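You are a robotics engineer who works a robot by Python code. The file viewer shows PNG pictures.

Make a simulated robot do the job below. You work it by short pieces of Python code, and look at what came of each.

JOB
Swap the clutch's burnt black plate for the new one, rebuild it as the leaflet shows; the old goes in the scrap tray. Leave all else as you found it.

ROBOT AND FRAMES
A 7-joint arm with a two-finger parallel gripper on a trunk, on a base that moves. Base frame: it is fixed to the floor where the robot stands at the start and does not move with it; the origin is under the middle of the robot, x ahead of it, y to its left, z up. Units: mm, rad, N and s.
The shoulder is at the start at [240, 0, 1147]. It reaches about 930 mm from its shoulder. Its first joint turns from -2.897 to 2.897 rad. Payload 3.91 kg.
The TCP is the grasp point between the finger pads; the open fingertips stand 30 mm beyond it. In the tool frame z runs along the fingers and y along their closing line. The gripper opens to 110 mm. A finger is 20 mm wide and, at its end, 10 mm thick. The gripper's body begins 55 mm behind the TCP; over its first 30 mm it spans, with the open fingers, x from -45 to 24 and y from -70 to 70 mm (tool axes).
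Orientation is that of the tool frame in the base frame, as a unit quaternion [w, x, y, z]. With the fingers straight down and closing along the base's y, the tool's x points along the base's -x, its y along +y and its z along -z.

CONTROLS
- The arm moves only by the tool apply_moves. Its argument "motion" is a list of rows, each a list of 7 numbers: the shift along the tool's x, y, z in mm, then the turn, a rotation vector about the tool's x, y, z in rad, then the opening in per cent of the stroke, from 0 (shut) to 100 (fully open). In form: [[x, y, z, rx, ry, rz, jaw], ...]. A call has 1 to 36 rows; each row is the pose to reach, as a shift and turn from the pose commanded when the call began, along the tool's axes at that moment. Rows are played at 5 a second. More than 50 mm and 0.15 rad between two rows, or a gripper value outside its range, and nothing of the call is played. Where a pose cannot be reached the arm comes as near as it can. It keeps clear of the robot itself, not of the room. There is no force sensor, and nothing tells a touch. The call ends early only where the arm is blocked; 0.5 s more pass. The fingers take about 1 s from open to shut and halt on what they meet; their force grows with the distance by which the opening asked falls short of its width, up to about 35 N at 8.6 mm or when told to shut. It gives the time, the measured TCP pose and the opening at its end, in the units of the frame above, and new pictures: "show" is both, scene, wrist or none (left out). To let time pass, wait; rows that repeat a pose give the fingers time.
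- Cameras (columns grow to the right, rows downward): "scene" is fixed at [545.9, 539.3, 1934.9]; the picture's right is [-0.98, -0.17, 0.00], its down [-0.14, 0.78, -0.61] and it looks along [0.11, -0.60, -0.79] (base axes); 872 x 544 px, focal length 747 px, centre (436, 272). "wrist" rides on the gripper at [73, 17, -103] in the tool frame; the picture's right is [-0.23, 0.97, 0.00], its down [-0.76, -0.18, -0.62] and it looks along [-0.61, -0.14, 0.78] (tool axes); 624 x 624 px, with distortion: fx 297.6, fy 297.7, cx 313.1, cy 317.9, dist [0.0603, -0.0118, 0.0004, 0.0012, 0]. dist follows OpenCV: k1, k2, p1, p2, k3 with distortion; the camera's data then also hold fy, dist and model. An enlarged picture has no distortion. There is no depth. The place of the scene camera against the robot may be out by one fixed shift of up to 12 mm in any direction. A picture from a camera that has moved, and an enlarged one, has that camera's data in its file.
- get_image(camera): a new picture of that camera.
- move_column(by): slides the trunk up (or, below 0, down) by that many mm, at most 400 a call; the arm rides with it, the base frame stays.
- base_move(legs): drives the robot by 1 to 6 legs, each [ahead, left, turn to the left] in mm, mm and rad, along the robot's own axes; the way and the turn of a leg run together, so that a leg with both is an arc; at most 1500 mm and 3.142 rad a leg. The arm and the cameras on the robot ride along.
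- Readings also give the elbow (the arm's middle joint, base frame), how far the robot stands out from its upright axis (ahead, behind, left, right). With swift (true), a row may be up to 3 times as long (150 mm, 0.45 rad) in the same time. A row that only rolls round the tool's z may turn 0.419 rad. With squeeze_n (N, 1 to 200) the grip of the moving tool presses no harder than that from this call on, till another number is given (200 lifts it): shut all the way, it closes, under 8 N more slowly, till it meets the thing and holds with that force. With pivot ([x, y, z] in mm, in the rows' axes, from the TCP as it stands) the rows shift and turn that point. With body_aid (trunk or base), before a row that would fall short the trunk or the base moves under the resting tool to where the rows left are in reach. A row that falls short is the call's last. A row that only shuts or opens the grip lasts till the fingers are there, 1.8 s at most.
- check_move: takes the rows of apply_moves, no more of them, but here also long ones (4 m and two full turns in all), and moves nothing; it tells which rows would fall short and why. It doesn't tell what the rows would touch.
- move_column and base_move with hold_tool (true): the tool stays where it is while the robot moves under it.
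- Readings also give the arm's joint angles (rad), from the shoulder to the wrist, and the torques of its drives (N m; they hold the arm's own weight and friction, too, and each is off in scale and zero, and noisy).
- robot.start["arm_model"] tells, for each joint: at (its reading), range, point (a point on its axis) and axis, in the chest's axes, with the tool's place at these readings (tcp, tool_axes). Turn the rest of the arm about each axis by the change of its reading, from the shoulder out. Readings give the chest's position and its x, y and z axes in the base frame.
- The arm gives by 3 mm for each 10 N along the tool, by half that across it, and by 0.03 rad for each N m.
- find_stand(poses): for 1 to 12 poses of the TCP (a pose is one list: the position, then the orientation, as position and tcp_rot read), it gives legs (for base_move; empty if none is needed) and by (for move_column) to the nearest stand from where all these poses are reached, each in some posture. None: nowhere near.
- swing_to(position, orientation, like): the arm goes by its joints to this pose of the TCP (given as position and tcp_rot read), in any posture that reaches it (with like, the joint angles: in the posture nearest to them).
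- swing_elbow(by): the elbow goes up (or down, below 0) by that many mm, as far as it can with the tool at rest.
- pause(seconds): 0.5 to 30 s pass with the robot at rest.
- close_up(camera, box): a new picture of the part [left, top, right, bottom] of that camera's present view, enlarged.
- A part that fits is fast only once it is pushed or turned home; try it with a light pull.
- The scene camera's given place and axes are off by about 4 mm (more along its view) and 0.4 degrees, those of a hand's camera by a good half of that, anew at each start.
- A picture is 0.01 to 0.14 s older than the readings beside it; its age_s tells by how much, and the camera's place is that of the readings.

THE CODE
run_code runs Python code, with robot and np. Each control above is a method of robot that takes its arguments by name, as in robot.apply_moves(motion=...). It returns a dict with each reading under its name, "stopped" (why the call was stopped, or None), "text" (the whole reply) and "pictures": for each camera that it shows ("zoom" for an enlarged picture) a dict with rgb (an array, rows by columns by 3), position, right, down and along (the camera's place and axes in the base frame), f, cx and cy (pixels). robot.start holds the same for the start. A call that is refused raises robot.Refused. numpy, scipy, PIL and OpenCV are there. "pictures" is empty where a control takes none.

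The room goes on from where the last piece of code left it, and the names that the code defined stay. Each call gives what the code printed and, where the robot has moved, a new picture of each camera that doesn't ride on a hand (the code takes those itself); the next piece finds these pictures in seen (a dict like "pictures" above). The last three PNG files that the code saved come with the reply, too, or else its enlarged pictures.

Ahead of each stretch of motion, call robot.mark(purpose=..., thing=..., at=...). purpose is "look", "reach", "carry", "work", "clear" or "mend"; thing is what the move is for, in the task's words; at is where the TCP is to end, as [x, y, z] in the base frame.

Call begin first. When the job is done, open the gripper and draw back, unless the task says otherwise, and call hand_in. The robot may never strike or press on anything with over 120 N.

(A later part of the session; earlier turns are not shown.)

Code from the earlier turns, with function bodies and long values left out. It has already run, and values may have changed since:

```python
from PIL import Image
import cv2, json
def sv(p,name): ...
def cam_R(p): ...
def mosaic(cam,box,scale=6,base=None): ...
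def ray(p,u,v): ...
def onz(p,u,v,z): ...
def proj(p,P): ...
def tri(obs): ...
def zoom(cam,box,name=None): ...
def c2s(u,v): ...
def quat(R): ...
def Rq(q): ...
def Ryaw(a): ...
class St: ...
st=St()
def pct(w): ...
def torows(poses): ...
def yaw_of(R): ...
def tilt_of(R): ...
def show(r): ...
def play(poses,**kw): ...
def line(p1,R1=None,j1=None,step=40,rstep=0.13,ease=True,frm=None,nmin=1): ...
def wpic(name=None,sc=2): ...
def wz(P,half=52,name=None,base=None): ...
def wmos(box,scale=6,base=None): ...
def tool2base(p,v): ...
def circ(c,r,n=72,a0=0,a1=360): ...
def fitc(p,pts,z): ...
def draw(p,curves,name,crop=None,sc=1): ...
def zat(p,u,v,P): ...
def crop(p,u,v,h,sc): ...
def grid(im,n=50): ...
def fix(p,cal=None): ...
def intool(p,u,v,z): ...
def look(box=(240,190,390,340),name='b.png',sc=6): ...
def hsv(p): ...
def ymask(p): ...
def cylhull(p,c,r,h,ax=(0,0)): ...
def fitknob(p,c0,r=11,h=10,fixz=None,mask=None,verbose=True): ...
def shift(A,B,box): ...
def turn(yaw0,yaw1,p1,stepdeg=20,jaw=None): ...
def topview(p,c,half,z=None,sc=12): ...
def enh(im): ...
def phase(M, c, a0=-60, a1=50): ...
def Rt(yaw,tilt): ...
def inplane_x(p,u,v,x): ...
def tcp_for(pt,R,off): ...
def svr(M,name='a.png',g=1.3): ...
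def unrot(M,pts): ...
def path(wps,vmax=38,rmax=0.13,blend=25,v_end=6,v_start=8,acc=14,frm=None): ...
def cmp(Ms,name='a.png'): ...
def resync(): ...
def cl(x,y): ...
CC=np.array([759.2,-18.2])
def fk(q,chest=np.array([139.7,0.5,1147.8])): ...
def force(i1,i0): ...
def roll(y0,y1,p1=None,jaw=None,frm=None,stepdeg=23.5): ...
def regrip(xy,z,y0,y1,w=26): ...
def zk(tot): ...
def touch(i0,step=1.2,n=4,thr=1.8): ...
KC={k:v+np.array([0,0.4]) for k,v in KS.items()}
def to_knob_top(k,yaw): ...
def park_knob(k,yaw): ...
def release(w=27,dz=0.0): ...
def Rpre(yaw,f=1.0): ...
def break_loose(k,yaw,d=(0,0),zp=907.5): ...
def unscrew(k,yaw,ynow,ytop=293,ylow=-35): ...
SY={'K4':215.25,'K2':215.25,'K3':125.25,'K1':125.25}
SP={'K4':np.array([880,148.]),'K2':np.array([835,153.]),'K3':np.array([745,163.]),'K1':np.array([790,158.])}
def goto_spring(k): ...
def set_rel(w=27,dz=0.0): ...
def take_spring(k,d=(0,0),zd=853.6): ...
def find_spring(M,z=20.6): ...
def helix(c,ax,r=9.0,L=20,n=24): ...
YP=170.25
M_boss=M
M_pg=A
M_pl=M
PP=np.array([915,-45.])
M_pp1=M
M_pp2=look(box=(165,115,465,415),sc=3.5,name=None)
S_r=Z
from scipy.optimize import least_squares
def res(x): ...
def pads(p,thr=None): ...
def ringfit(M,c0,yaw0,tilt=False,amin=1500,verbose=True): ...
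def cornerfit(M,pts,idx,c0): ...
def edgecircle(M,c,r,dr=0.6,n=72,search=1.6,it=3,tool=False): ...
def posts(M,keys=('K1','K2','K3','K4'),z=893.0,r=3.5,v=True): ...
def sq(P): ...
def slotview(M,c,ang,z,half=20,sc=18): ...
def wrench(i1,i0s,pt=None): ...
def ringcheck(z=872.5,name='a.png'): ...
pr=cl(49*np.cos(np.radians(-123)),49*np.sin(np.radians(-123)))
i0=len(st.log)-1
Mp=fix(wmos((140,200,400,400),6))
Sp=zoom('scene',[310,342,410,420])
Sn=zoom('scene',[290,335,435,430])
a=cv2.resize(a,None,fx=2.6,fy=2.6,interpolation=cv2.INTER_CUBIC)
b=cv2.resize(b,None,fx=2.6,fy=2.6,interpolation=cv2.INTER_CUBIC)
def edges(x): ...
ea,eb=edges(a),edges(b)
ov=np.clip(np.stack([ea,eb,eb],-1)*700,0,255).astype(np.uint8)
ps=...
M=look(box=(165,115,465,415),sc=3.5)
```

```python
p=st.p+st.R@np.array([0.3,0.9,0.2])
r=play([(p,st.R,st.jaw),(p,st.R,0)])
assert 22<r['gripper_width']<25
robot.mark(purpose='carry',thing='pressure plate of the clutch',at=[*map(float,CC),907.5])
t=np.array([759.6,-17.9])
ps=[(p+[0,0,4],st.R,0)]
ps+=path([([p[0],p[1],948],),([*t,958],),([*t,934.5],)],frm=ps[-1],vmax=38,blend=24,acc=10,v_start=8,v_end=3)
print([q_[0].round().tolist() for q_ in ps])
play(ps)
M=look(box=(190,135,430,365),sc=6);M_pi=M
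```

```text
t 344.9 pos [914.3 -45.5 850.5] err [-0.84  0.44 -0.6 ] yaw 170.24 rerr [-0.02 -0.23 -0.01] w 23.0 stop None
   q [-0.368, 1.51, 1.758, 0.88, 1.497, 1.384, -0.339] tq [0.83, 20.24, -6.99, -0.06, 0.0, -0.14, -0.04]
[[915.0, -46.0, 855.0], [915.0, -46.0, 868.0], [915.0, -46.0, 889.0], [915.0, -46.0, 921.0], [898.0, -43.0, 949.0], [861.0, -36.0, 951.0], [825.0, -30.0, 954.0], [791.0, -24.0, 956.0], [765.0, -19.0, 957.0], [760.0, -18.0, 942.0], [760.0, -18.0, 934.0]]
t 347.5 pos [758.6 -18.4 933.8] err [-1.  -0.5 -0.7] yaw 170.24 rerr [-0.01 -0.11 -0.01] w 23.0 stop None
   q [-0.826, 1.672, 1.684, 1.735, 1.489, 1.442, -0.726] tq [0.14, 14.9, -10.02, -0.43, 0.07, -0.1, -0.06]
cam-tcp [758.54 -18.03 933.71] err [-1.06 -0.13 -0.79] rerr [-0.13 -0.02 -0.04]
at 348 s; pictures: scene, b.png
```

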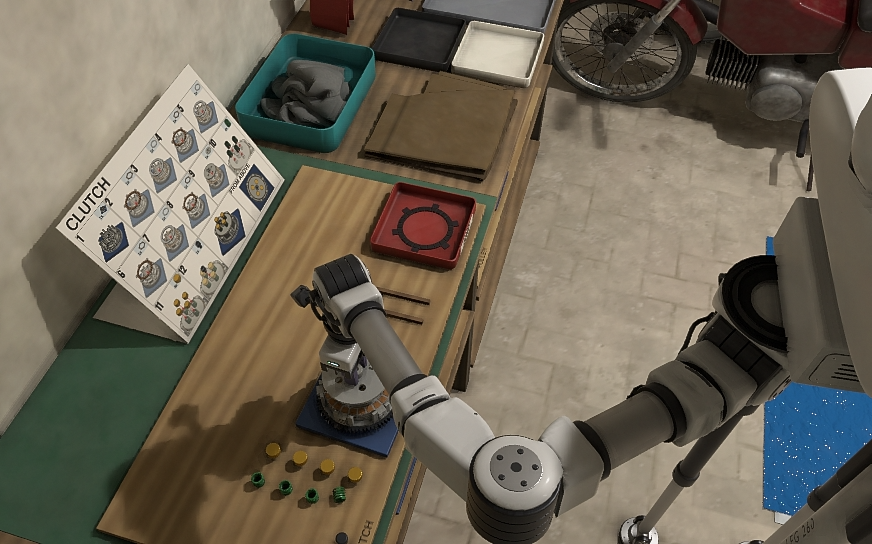

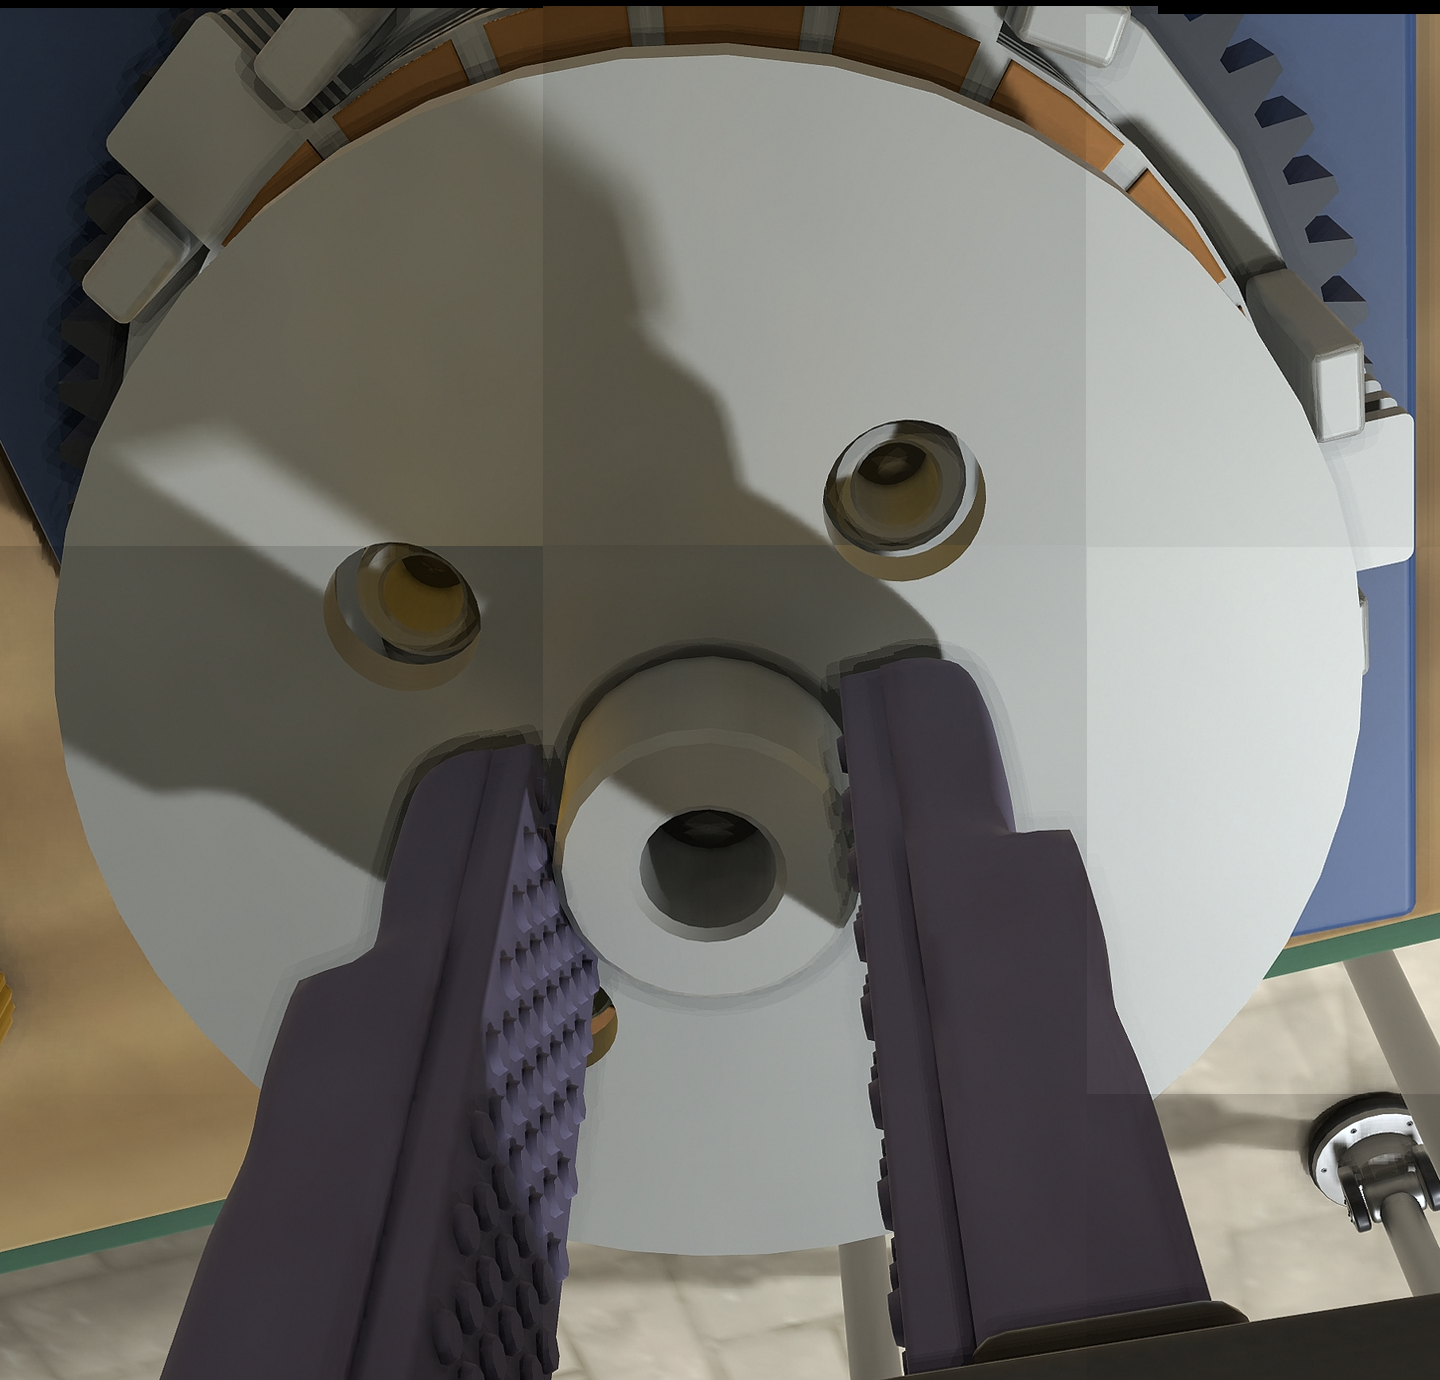

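```python
def pair(M,pts,z,r,dr=0.4,search=0.8):
    C=[]
    for u,v in pts:
        c,rr=edgecircle(M,onz(M,u,v,z),r,dr=dr,search=search);C.append(c);print('  ',c.round(2),round(rr,2))
    d=np.linalg.norm(C[0]-C[1]);s=39.6/d
    C2=[M['position']+(c-M['position'])*s for c in C];print(' spacing',round(d,2),'->',[c.round(2) for c in C2])
    return C,C2
H,H2=pair(M_pi,[(904.5,500.5),(402.5,617)],902.0,6.0)
P_,P2=pair(M_pi,[(894,482),(416,595)],893.0,3.45,search=0.6)
P3,P4=pair(M_pi,[(894,482),(416,595)],893.0,4.8,search=0.6)
print([(h-p)[:2].round(2) for h,p in zip(H2,P2)],[(h-p)[:2].round(2) for h,p in zip(H2,P4)],[(h-p)[:2].round(2) for h,p in zip(H,P_)])
Mb=dict(M_pi);Mb['rgb']=np.clip(M_pi['rgb']*1.6,0,255)
draw(Mb,[circ(c,6.0,24) for c in H]+[circ(c,3.45,16) for c in P_]+[circ(c,4.8,16) for c in P3],'a.png',crop=(300,390,1010,720),sc=2)
```

```text
[776.52 -41.27 902.  ] 6.03
   [783.17  -2.58 902.  ] 6.03
 spacing 39.25 -> [array([776.08, -41.2 , 900.84]), array([782.8 ,  -2.18, 900.84])]
   [774.49 -40.59 893.  ] 3.57
   [781.69  -2.19 893.  ] 3.46
 spacing 39.07 -> [array([773.8 , -40.49, 891.12]), array([781.11,  -1.57, 891.12])]
   [775.03 -40.97 893.  ] 4.77
   [781.18  -1.58 893.  ] 4.83
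 spacing 39.87 -> [array([775.37, -41.02, 893.95]), array([781.47,  -1.89, 893.95])]
[array([ 2.28, -0.72]), array([ 1.69, -0.61])] [array([ 0.71, -0.18]), array([ 1.33, -0.28])] [array([ 2.03, -0.67]), array([ 1.48, -0.4 ])]
at 348 s; pictures: a.png
```

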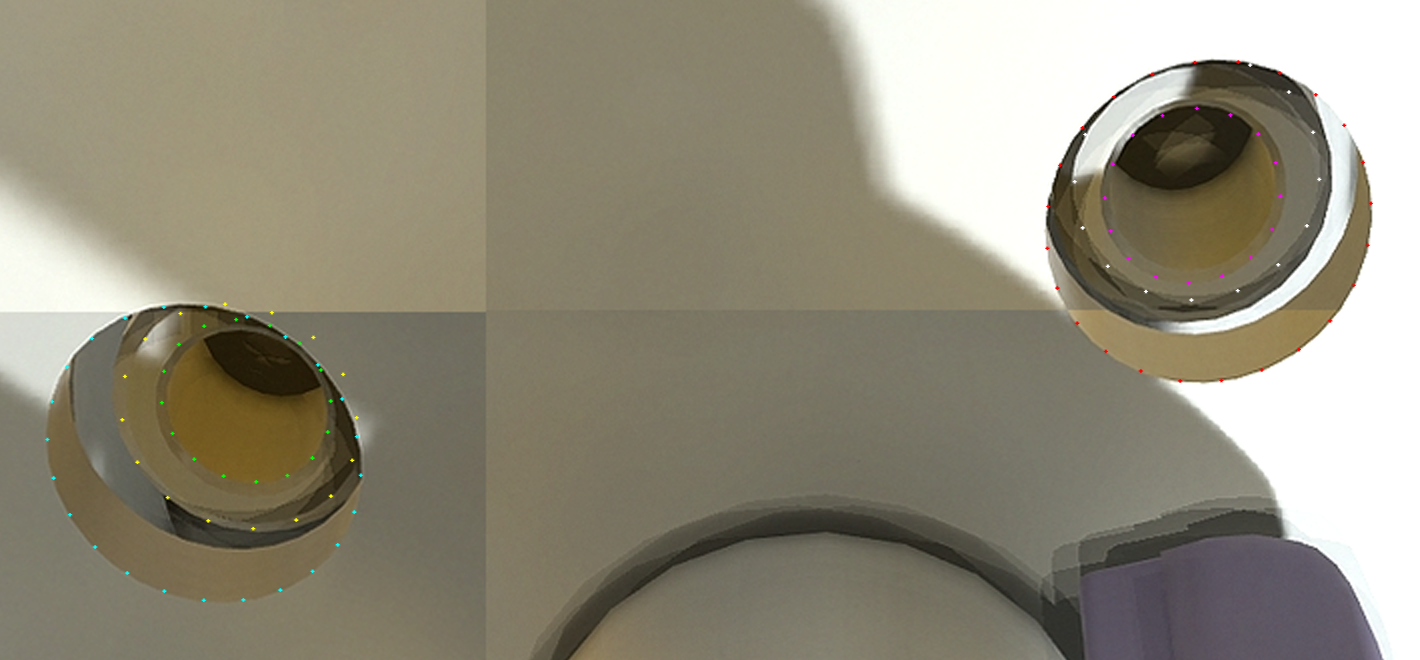

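```python
t=t+[-1.2,0.25]
i0=len(st.log)-1
play([(np.array([*t,z]),st.R,0) for z in (933.2,931.8)])
print(force(-1,i0))
M=look(box=(190,135,430,365),sc=6,name=None);M_pi2=M
H,H2=pair(M,[(904.5,500.5),(402.5,617)],901.0-2.7,6.0)
Mb=dict(M);Mb['rgb']=np.clip(M['rgb']*1.6,0,255)
zp=H2[0][2]-5.0
draw(Mb,[circ([*c[:2],zp],3.7,16) for c in H2],'a.png',crop=(300,390,1010,720),sc=2)
```

```text
t 348.3 pos [758.4 -18.1 930.6] err [ 0.   -0.45 -1.2 ] yaw 170.13 rerr [-0.11  0.01 -0.12] w 23.0 stop None
   q [-0.827, 1.669, 1.689, 1.738, 1.492, 1.436, -0.728] tq [0.67, 14.88, -9.88, -0.64, 0.11, -0.1, -0.02]
(array([ 0.2, -0. , -0.3]), array([ 0.53,  0.06,  0.05, -0.16,  0.  ,  0.03,  0.04]))
cam-tcp [758.26 -18.55 930.66] err [-0.14 -0.9  -1.14] rerr [-0.11  0.01  0.01]
   [776.01 -41.73 898.3 ] 6.06
   [782.67  -2.85 898.3 ] 6.05
 spacing 39.45 -> [array([775.82, -41.71, 897.8 ]), array([782.51,  -2.67, 897.8 ])]
at 348 s; pictures: scene, a.png
```

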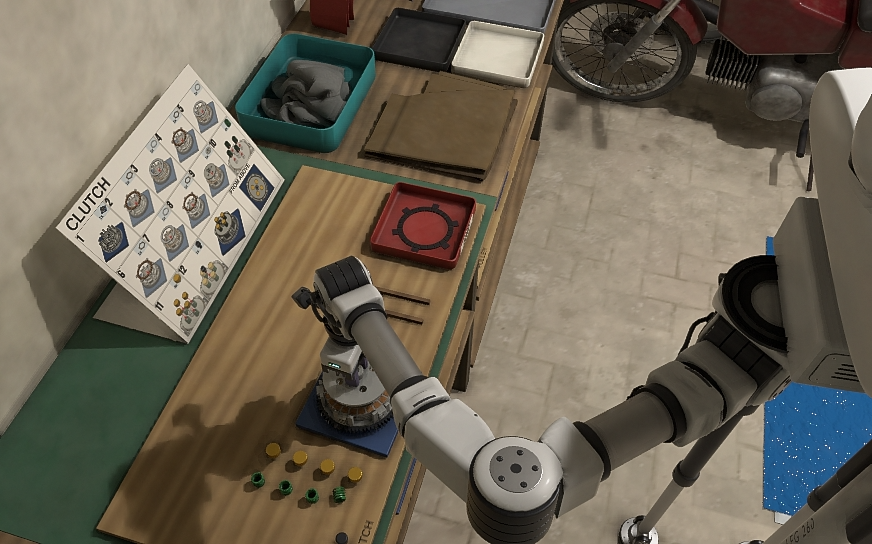

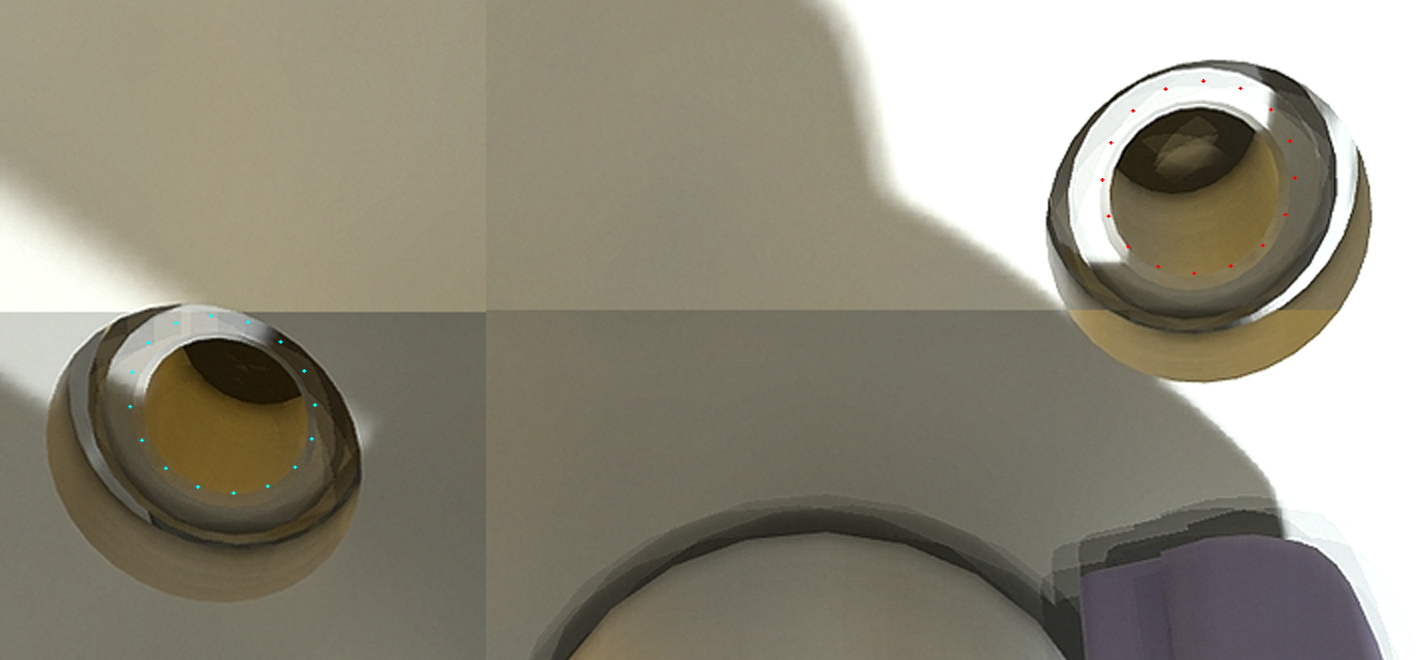

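```python
t=t+[-0.7,0.15]
play([(np.array([*t,z]),st.R,0) for z in (931.3,929.8,928,926)])
print(force(-1,i0))
M=look(box=(190,135,430,365),sc=6,name=None);M_pi3=M
Image.fromarray(np.clip(M['rgb']*1.4,0,255).astype(np.uint8)).save('a.png')
```

```text
t 349.5 pos [757.6 -18.4 924.7] err [-0.1 -0.9 -1.3] yaw 170.13 rerr [-0.11  0.01 -0.12] w 23.0 stop None
   q [-0.827, 1.66, 1.698, 1.738, 1.501, 1.429, -0.73] tq [0.68, 15.07, -10.05, -0.22, 0.08, -0.06, -0.08]
(array([-0.2, -0.1,  0.2]), array([ 0.5 ,  0.13,  0.05,  0.16,  0.05,  0.03, -0.02]))
cam-tcp [758.34 -17.27 924.56] err [ 0.64  0.23 -1.44] rerr [-0.12  0.02  0.01]
at 349 s; pictures: scene, a.png
```

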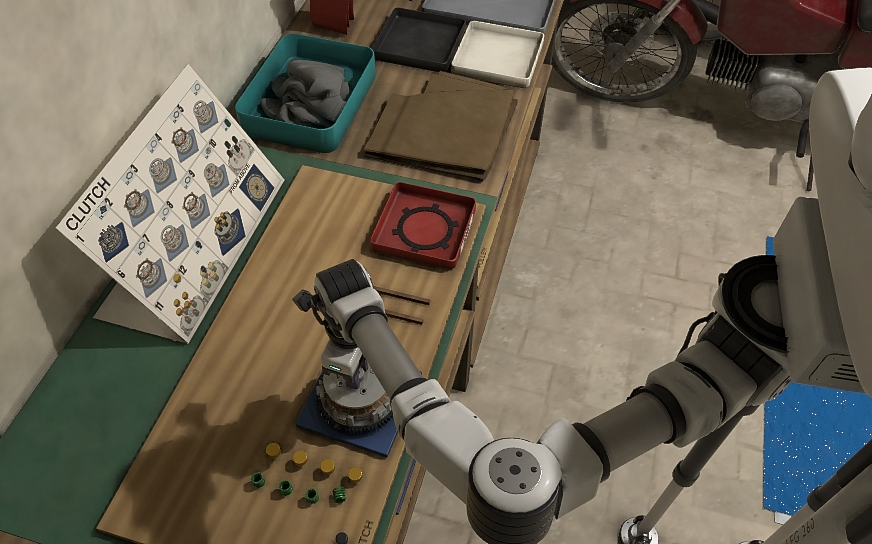

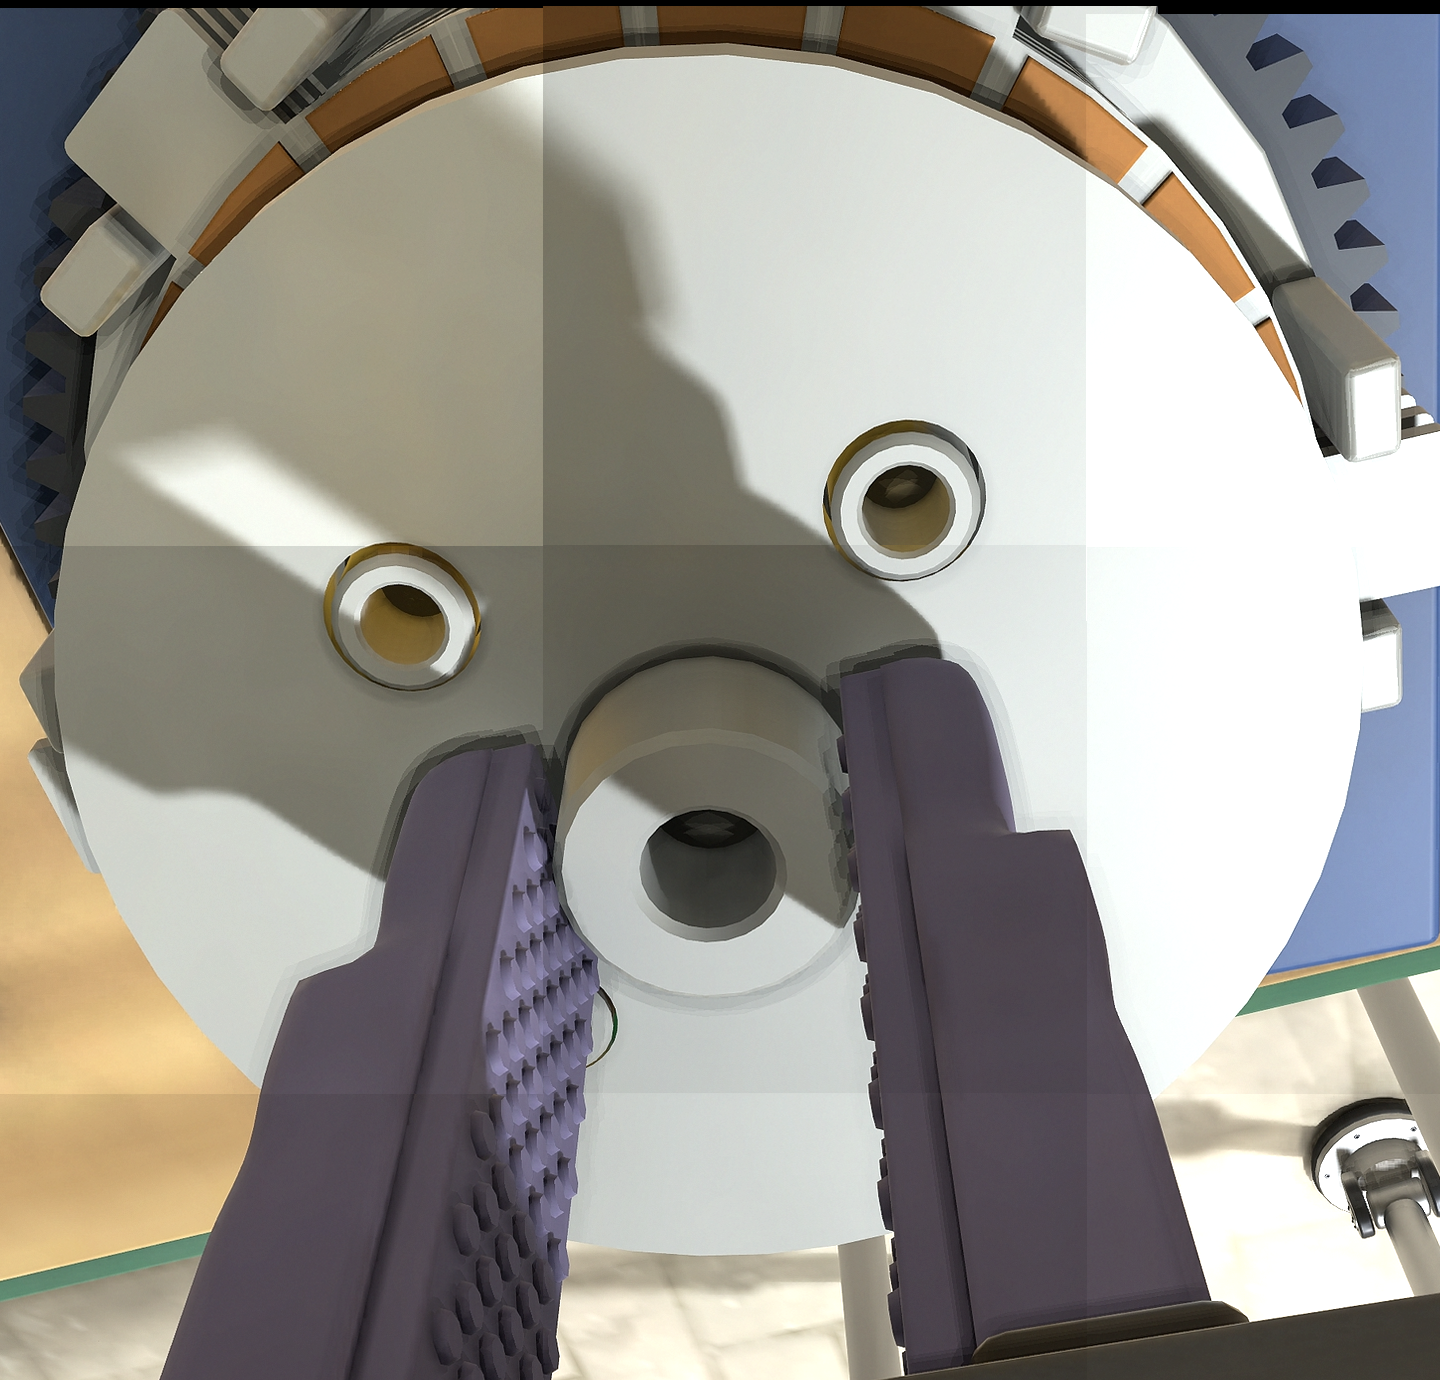

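```python
play([(np.array([t[0]+0.2,t[1],z]),st.R,0) for z in (922,917,912.5,909.5,907.5,906)])
print(force(-1,i0))
M=look(box=(215,165,415,365),sc=5);M_ps=M
print(M['tcp'],M_boss['tcp'],M_pg['tcp'])
print([shift(M_pg,M,b) for b in [(560,290,700,420),(100,400,240,520),(380,520,540,660),(140,320,270,380)]])
Z=zoom('scene',[290,335,435,430],'c.png')
```

```text
t 350.7 pos [758.1 -18.  907.8] err [ 0.2 -0.5  1.8] yaw 170.13 rerr [-0.13 -0.22 -0.12] w 23.0 stop None
   q [-0.824, 1.641, 1.723, 1.737, 1.527, 1.405, -0.731] tq [1.03, 13.29, -7.78, -0.58, 0.11, -0.14, -0.02]
(array([ 0.4, -0.2, -5.6]), array([ 0.8 ,  0.26,  0.16, -0.21,  0.  ,  0.04,  0.04]))
cam-tcp [757.66 -18.59 908.03] err [-0.24 -1.09  2.03] rerr [-0.37 -0.23 -0.09]
[757.65560425 -18.58985004 908.03281364] [758.10259712 -18.77785649 906.82209761] [758.01574112 -19.24857377 907.39335374]
[(4, -8, 0.96), (5, -6, 0.93), (-1, -8, 0.99), (5, -6, 0.69)]
at 351 s; pictures: scene, b.png, c.png
```

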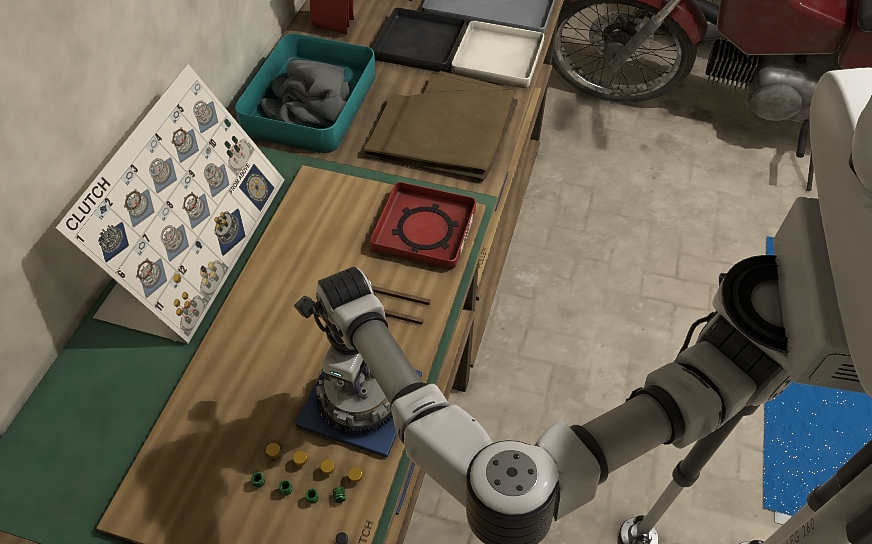

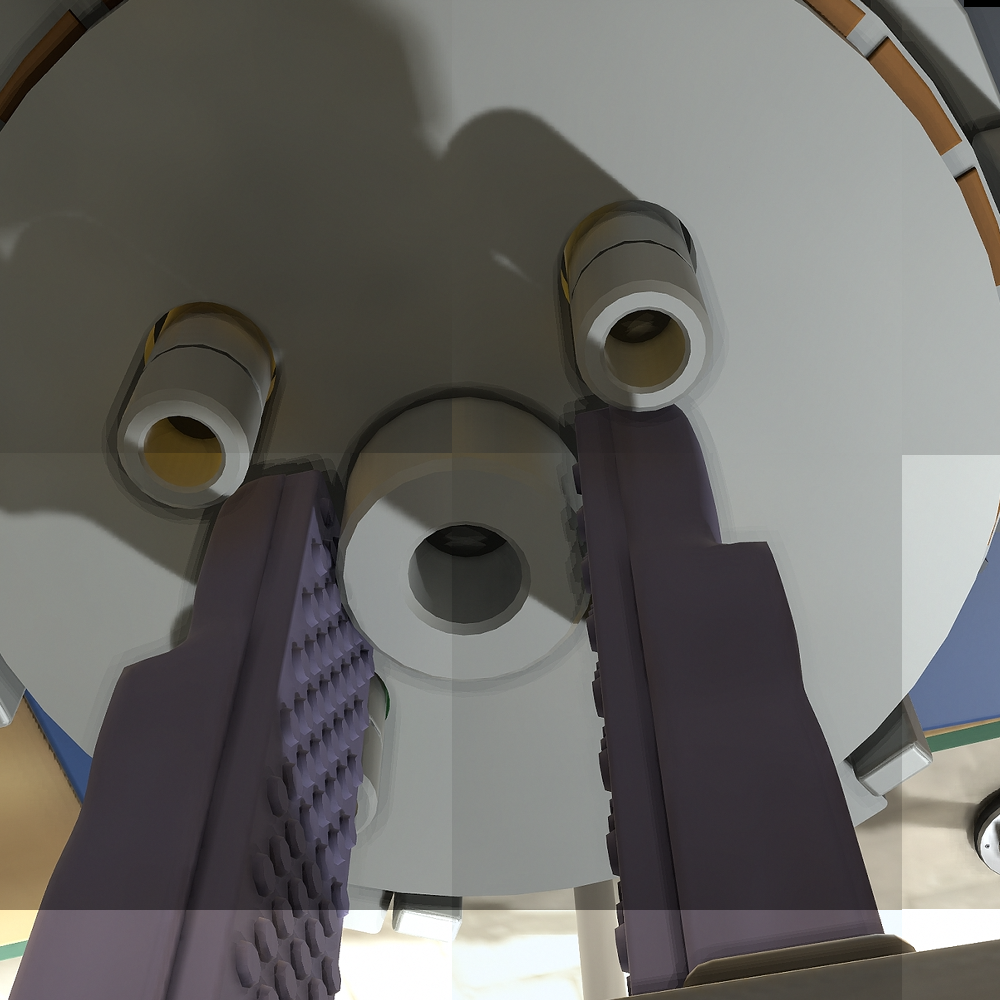

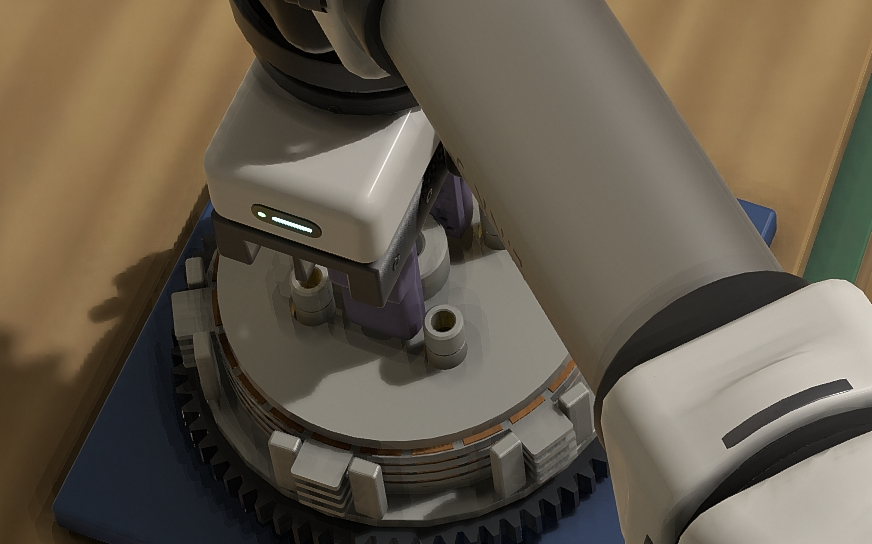

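```python
robot.mark(purpose='clear',thing='pressure plate of the clutch',at=[*map(float,t),940])
p=np.array([t[0]+0.4,t[1]-0.2,907.8])
play([(p,st.R,0),(p,st.R,pct(30))])
M=look(box=(215,165,415,365),sc=5,name=None);M_ps2=M
ZB=851.0   # grip height on a standing spring
def to_spring(k,frm=None,pre=None):
    t=SP[k];p0=st.p.copy()
    robot.mark(purpose='reach',thing='spring of the clutch',at=[*map(float,t),ZB])
    ps=[(p0+[0,0,6],st.R,st.jaw),(p0+[0,0,17],st.R,st.jaw)]
    ps+=path([([p0[0],p0[1],957],),([t[0]*0.8+p0[0]*0.2,t[1]*0.8+p0[1]*0.2,930],Ryaw(SY[k]),pct(27)),([*t,895],),([*t,ZB],)],frm=ps[-1],vmax=44,rmax=0.145,blend=20,v_start=14,v_end=4)
    play(ps)
to_spring('K1')
M=look();t_=find_spring(M,18.0)
```

```text
t 351.6 pos [758.1 -19.1 906.6] err [ 0.  -1.4 -1.2] yaw 170.13 rerr [-0.13 -0.22 -0.12] w 30.1 stop None
   q [-0.824, 1.639, 1.724, 1.737, 1.529, 1.403, -0.733] tq [0.59, 14.62, -9.57, -0.27, 0.04, 0.01, -0.04]
cam-tcp [757.55 -18.02 906.91] err [-0.55 -0.32 -0.89] rerr [-0.11 -0.2  -0.01]
t 354.8 pos [789.  156.7 850.1] err [-1.  -1.3 -0.9] yaw 124.97 rerr [ 0.26 -0.   -0.28] w 27.2 stop None
   q [-1.011, 1.541, 1.782, 1.484, 1.587, 1.358, 0.485] tq [0.95, 16.36, -9.17, -0.09, 0.06, -0.04, -0.1]
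cam-tcp [788.51 157.26 850.82] err [-1.49 -0.74 -0.18] rerr [ 0.14 -0.12 -0.31]
spring px 385.5 557 w 225 tool [ 1.29 -1.75 18.  ]
at 355 s; pictures: scene, b.png
```

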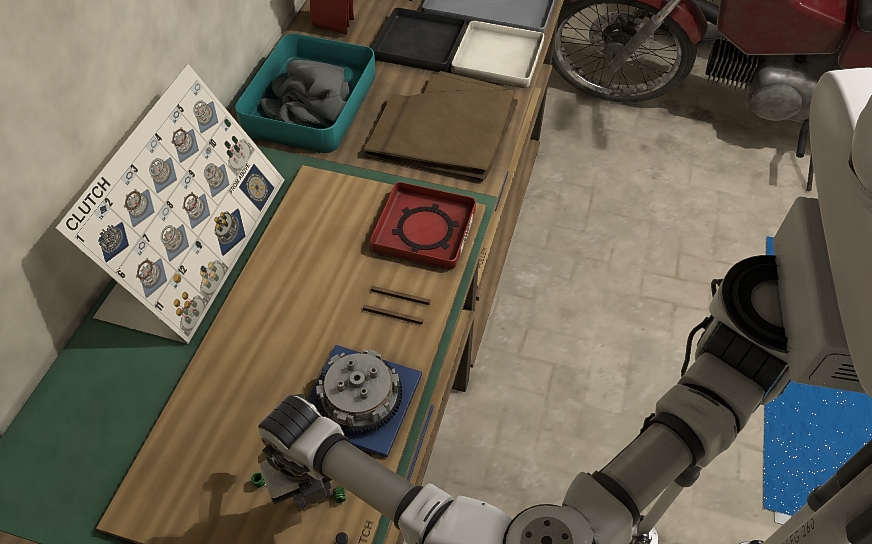

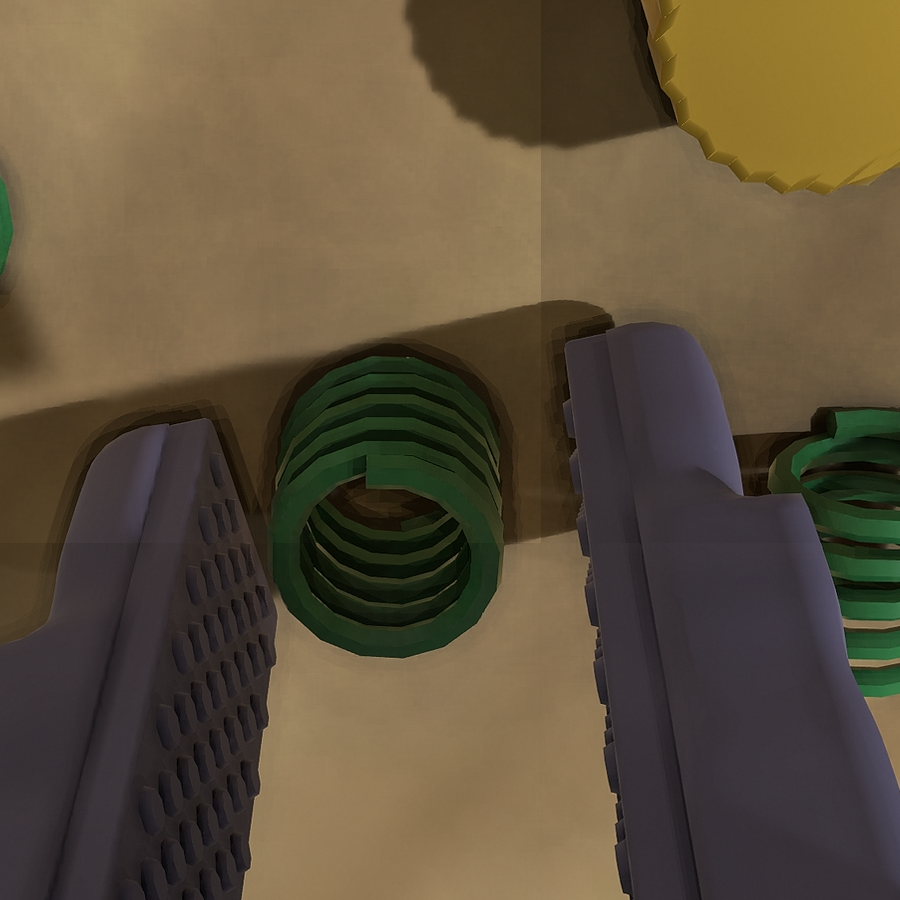

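```python
def spring_up(k,t_,zh=936.5):
    p=st.p+st.R@np.array([np.clip(t_[0]*0.5,-1,1),t_[1]*1.05,0])
    ps=[(p,st.R,st.jaw),(p,st.R,0)] if abs(t_[1])>0.7 else [(st.p.copy(),st.R,0)]
    r=play(ps,squeeze_n=20);p=st.p.copy()
    assert 15.5<r['gripper_width']<19.5
    A=look(name=None);ta=find_spring(A,18.4)
    xy=KC[k]-(st.R@np.array([ta[0],0,0]))[:2]*0.7
    robot.mark(purpose='carry',thing='spring of the clutch',at=[*map(float,xy),914])
    ps=[(p+[0,0,5],st.R,0)]
    ps+=path([([p[0],p[1],950],),([*xy,965],),([*xy,zh],)],frm=ps[-1],vmax=42,blend=26,acc=12,v_start=9,v_end=4)
    r=play(ps)
    assert 15.5<r['gripper_width']<19.5
    return A
A=spring_up('K1',t_)
M=look(box=(215,140,415,365),sc=6);M_h=M
```

```text
t 356.1 pos [790.6 158.  851.1] err [-1.27 -0.53  0.1 ] yaw 125.23 rerr [ 0.2  -0.11 -0.02] w 17.6 stop None
   q [-1.007, 1.539, 1.78, 1.471, 1.585, 1.358, 0.485] tq [0.74, 16.73, -9.13, 0.15, 0.01, 0.01, -0.06]
cam-tcp [790.96 157.71 850.04] err [-0.91 -0.83 -0.96] rerr [ 0.23 -0.09  0.1 ]
spring px 406.0 557 w 216 tool [ 0.69 -0.29 18.4 ]
t 358.7 pos [776.5 -43.3 936.2] err [ 1.22 -2.63 -0.3 ] yaw 125.23 rerr [-0.21 -0.15 -0.02] w 17.6 stop None
   q [-0.749, 1.655, 1.672, 1.663, 1.497, 1.459, 0.049] tq [-0.09, 15.09, -9.52, -0.16, 0.09, -0.11, -0.06]
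cam-tcp [777.16 -42.4  935.21] err [ 1.87 -1.73 -1.29] rerr [-0.22 -0.25  0.1 ]
at 359 s; pictures: scene, b.png
```

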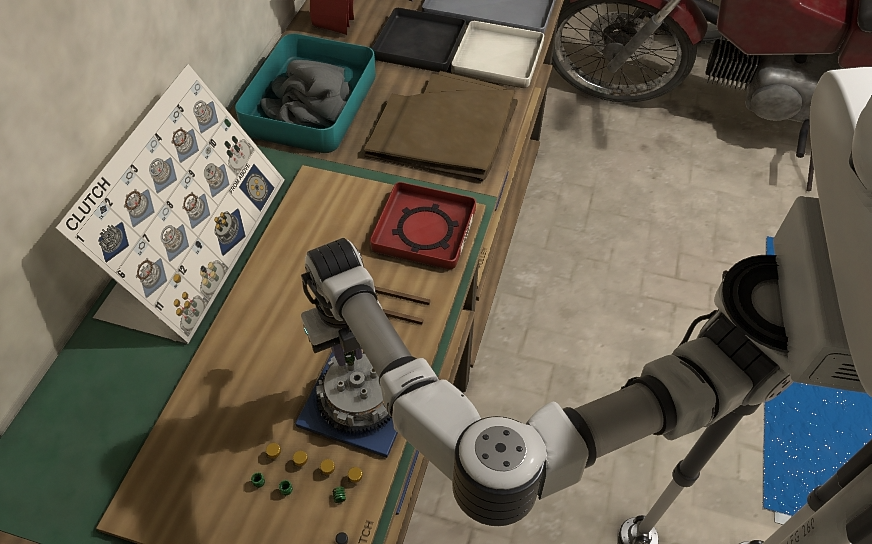

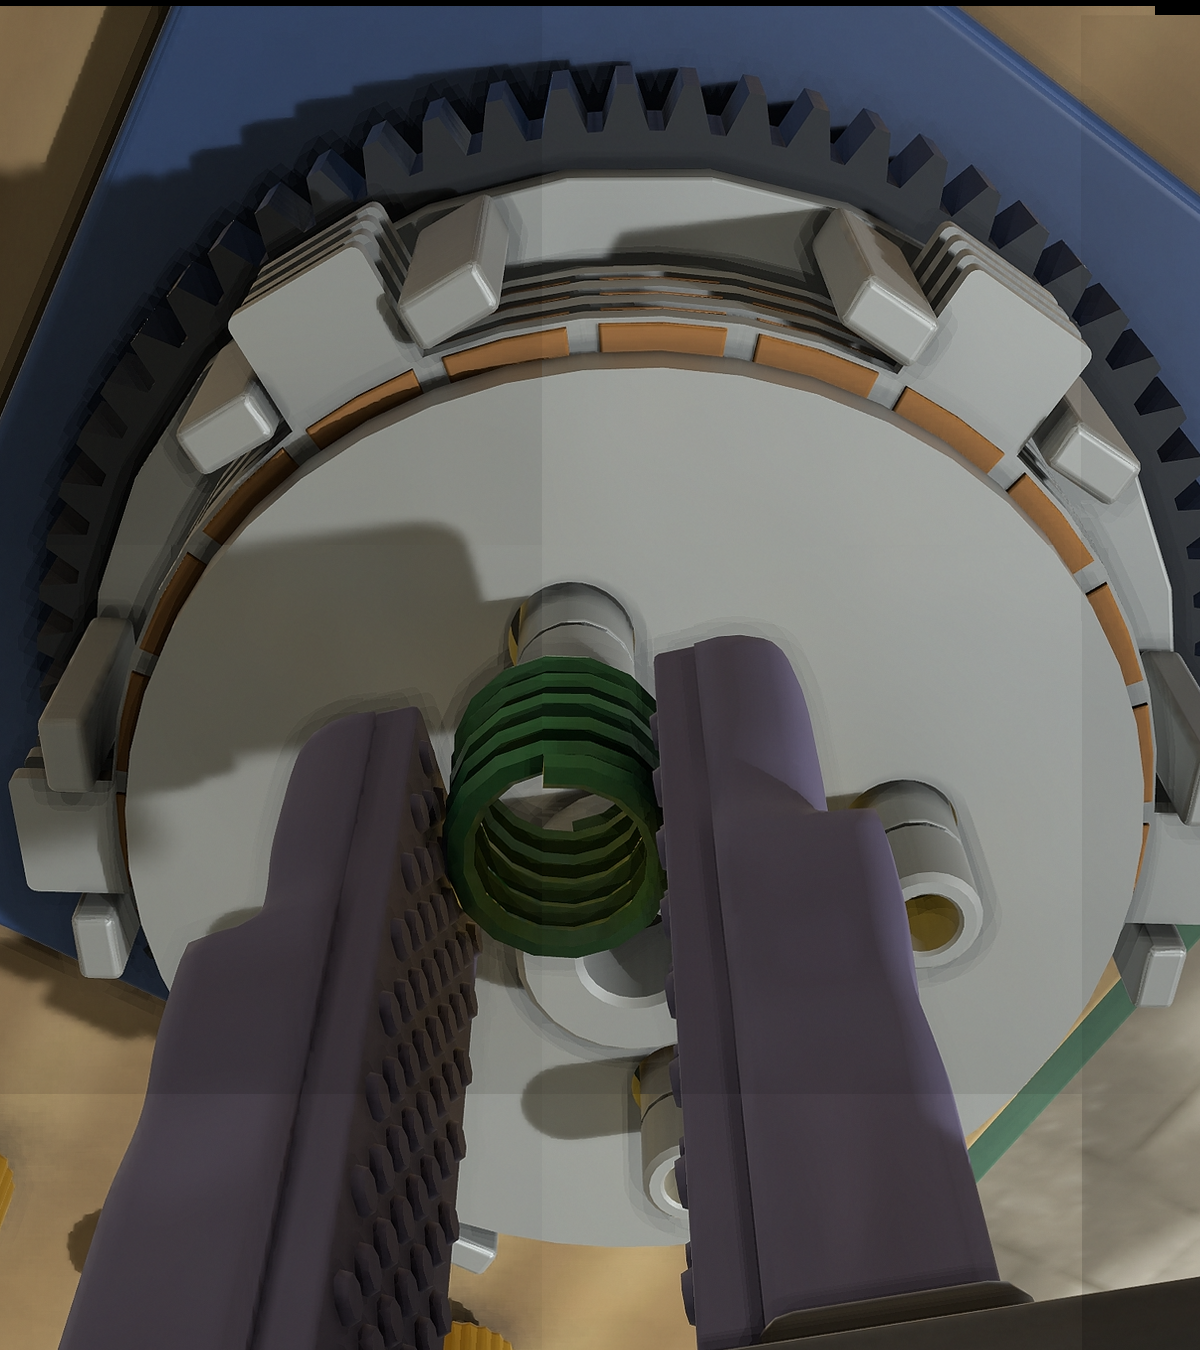

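```python
def rimfit(M,c0,r0,dr=3.0):
    G=cv2.GaussianBlur(M['rgb'].astype(np.float32),(0,0),1.0)
    a=np.radians(np.arange(0,360,1.0));U=np.stack([np.cos(a),np.sin(a),0*a],1)
    c=np.array(c0,float);r=r0
    for it in range(4):
        rr=r+np.arange(-dr,dr+1e-6,0.04)
        P=c+rr[:,None,None]*U[None];uv=proj(M,P.reshape(-1,3)).astype(np.float32).reshape(len(rr),-1,2)
        I=cv2.remap(G,uv[...,0],uv[...,1],cv2.INTER_LINEAR)
        g=np.linalg.norm(I[6:]-I[:-6],axis=-1);rm=rr[3:-3]
        base=I[0];grey=(np.abs(base[:,0]-base[:,2])<0.16*base.mean(1))&(base[:,1]>=base[:,0]*0.97)&(base[:,1]>=base[:,2]*0.97)&(base.mean(1)>50)
        inside=(uv[...,0].min(0)>3)&(uv[...,0].max(0)<G.shape[1]-3)&(uv[...,1].min(0)>20)&(uv[...,1].max(0)<G.shape[0]-3)
        Q=[]
        for j in np.nonzero(grey&inside)[0]:
            i=np.nonzero(g[:,j]>11)[0]
            if len(i)==0: continue
            i=i[0]+g[i[0]:i[0]+8,j].argmax();Q.append(c+rm[i]*U[j])
        Q=np.array(Q)
        s=least_squares(lambda x:np.linalg.norm(Q[:,:2]-x[:2],axis=1)-x[2],np.r_[c[:2],r],loss='cauchy',f_scale=0.15 if it else 0.5)
        c[:2]=s.x[:2];r=s.x[2];dr=max(0.9,dr*0.5)
    return c,r,int((np.abs(s.fun)<0.25).sum())
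c,r,n=rimfit(M_pi3,[759.5,-17.3,891.7],53);H,H2=pair(M_pi3,[(904.5,500.5),(402.5,617)],891.7,6.0)
print(c,r,n);RP=r*39.6/np.linalg.norm(H[0]-H[1]);print('RP',RP)
def clutchfix(M):
    c,r,n=rimfit(M,[*CC,875.0],RP)
    c2=M['position']+(c-M['position'])*RP/r
    print('plate centre',c2.round(2),'n',n);return c2
for MM in (M_ps2,M_boss,M_h): cc=clutchfix(MM)
def postxy(cc,k):
    m={'K1':(1,-1),'K2':(-1,-1),'K3':(-1,1),'K4':(1,1)}[k];return cc[:2]+cl(19.8*m[0],19.8*m[1])-CC
print(posts(M_ps2,('K1','K4'),z=clutchfix(M_ps2)[2]+18.0),postxy(clutchfix(M_ps2),'K1'),postxy(clutchfix(M_ps2),'K4'))
cc=clutchfix(M_h)
top=tool2base(M_h,[0.69,-0.1,18.4]);bot=tool2base(M_h,[0.69,-0.1,38.4])
print('bottom',bot.round(2),'post',postxy(cc,'K1').round(2))
draw(M_h,[circ(top,9.15,36),circ(bot,9.15,36),circ([*postxy(cc,'K1'),cc[2]],5.5,24),circ([*postxy(cc,'K2'),cc[2]+18],5.5,24),circ(cc,RP,120)],'a.png')
```

```text
[775.87 -40.42 891.7 ] 6.09
   [782.56  -1.38 891.7 ] 6.09
 spacing 39.61 -> [array([775.88, -40.42, 891.73]), array([782.57,  -1.39, 891.73])]
[759.54101848 -17.51466646 891.7       ] 53.05774425955416 259
RP 53.046890700339475
plate centre [758.83 -18.22 875.43] n 110
plate centre [758.88 -17.77 874.54] n 124
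plate centre [760.29 -18.37 874.31] n 250
plate centre [758.83 -18.22 875.43] n 110
K1 [774.93 -41.24 893.43] 3.52
K4 [781.54  -2.54 893.43] 3.45
plate centre [758.83 -18.22 875.43] n 110
plate centre [758.83 -18.22 875.43] n 110
{'K1': array([774.93339582, -41.2360343 , 893.42756508]), 'K4': array([781.53952077,  -2.54430107, 893.42756508])} [774.99003848 -41.09064989] [781.69627883  -2.06262996]
plate centre [760.29 -18.37 874.31] n 250
bottom [777.81 -43.05 896.82] post [776.45 -41.23]
at 359 s; pictures: a.png
```

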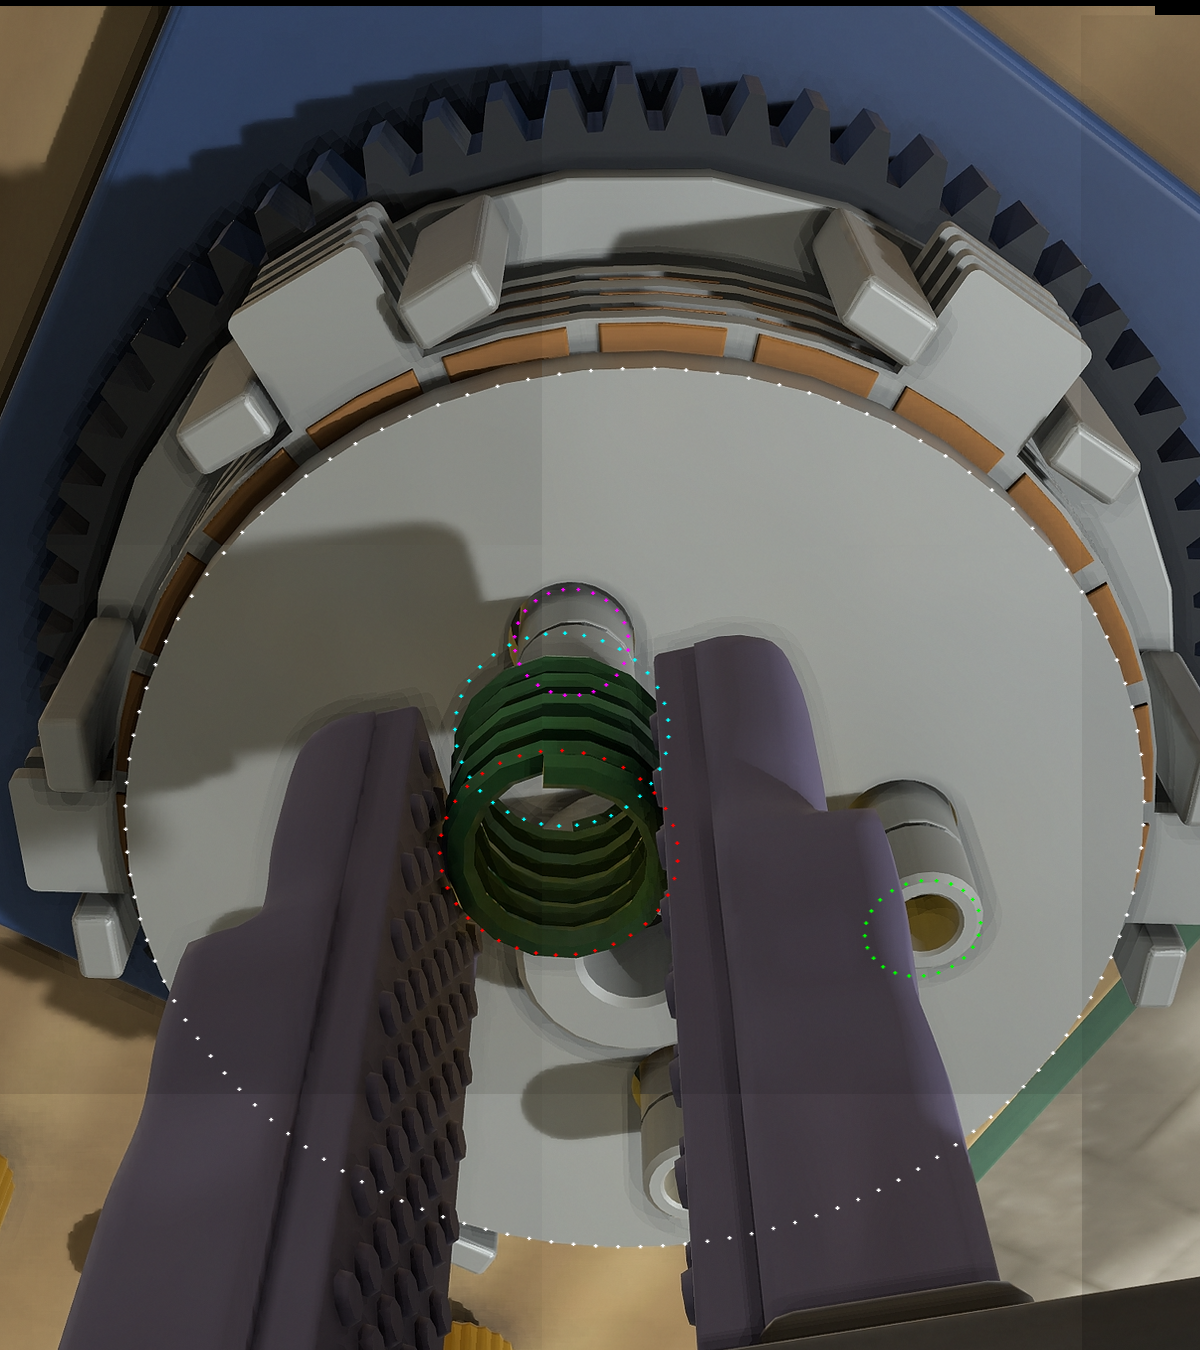

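```python
def sp_err(k,xt,zt=37.7,name=None):
    M=look(box=(215,140,415,365),sc=6,name=None);cc=clutchfix(M)
    bot=tool2base(M,[xt,-0.1,zt]);pxy=postxy(cc,k)+[-0.1,-0.2]
    e=bot[:2]-pxy;print('spring-post',e.round(2),'gap',round(bot[2]-cc[2]-18,1))
    if name: draw(M,[circ(bot,9.15,24),circ([*pxy,cc[2]],5.5,24)],name,crop=(300,500,900,1100))
    return e,bot[2]-cc[2]-18,M
xy=st.p[:2]+[-1.1,1.4]
i0=len(st.log)-1
play([(np.array([*xy,z]),st.R,0) for z in (935.2,933.8)])
e,gap,M=sp_err('K1',0.35,name='a.png');print(force(-1,i0))
```

```text
t 359.5 pos [775.5 -39.7 933.2] err [ 1.32 -0.43 -0.6 ] yaw 125.23 rerr [-0.21 -0.15 -0.02] w 17.6 stop None
   q [-0.756, 1.651, 1.676, 1.669, 1.499, 1.454, 0.051] tq [1.02, 15.0, -9.5, -0.73, 0.07, -0.05, -0.05]
cam-tcp [774.51 -39.72 934.44] err [ 0.32 -0.45  0.64] rerr [-0.21 -0.21  0.17]
plate centre [759.08 -18.05 876.27] n 259
spring-post [-0.21  1.03] gap 2.5
(array([ 0., -0., -0.]), array([ 1.09, -0.07,  0.02, -0.58, -0.02,  0.07,  0.01]))
at 360 s; pictures: scene, a.png
```

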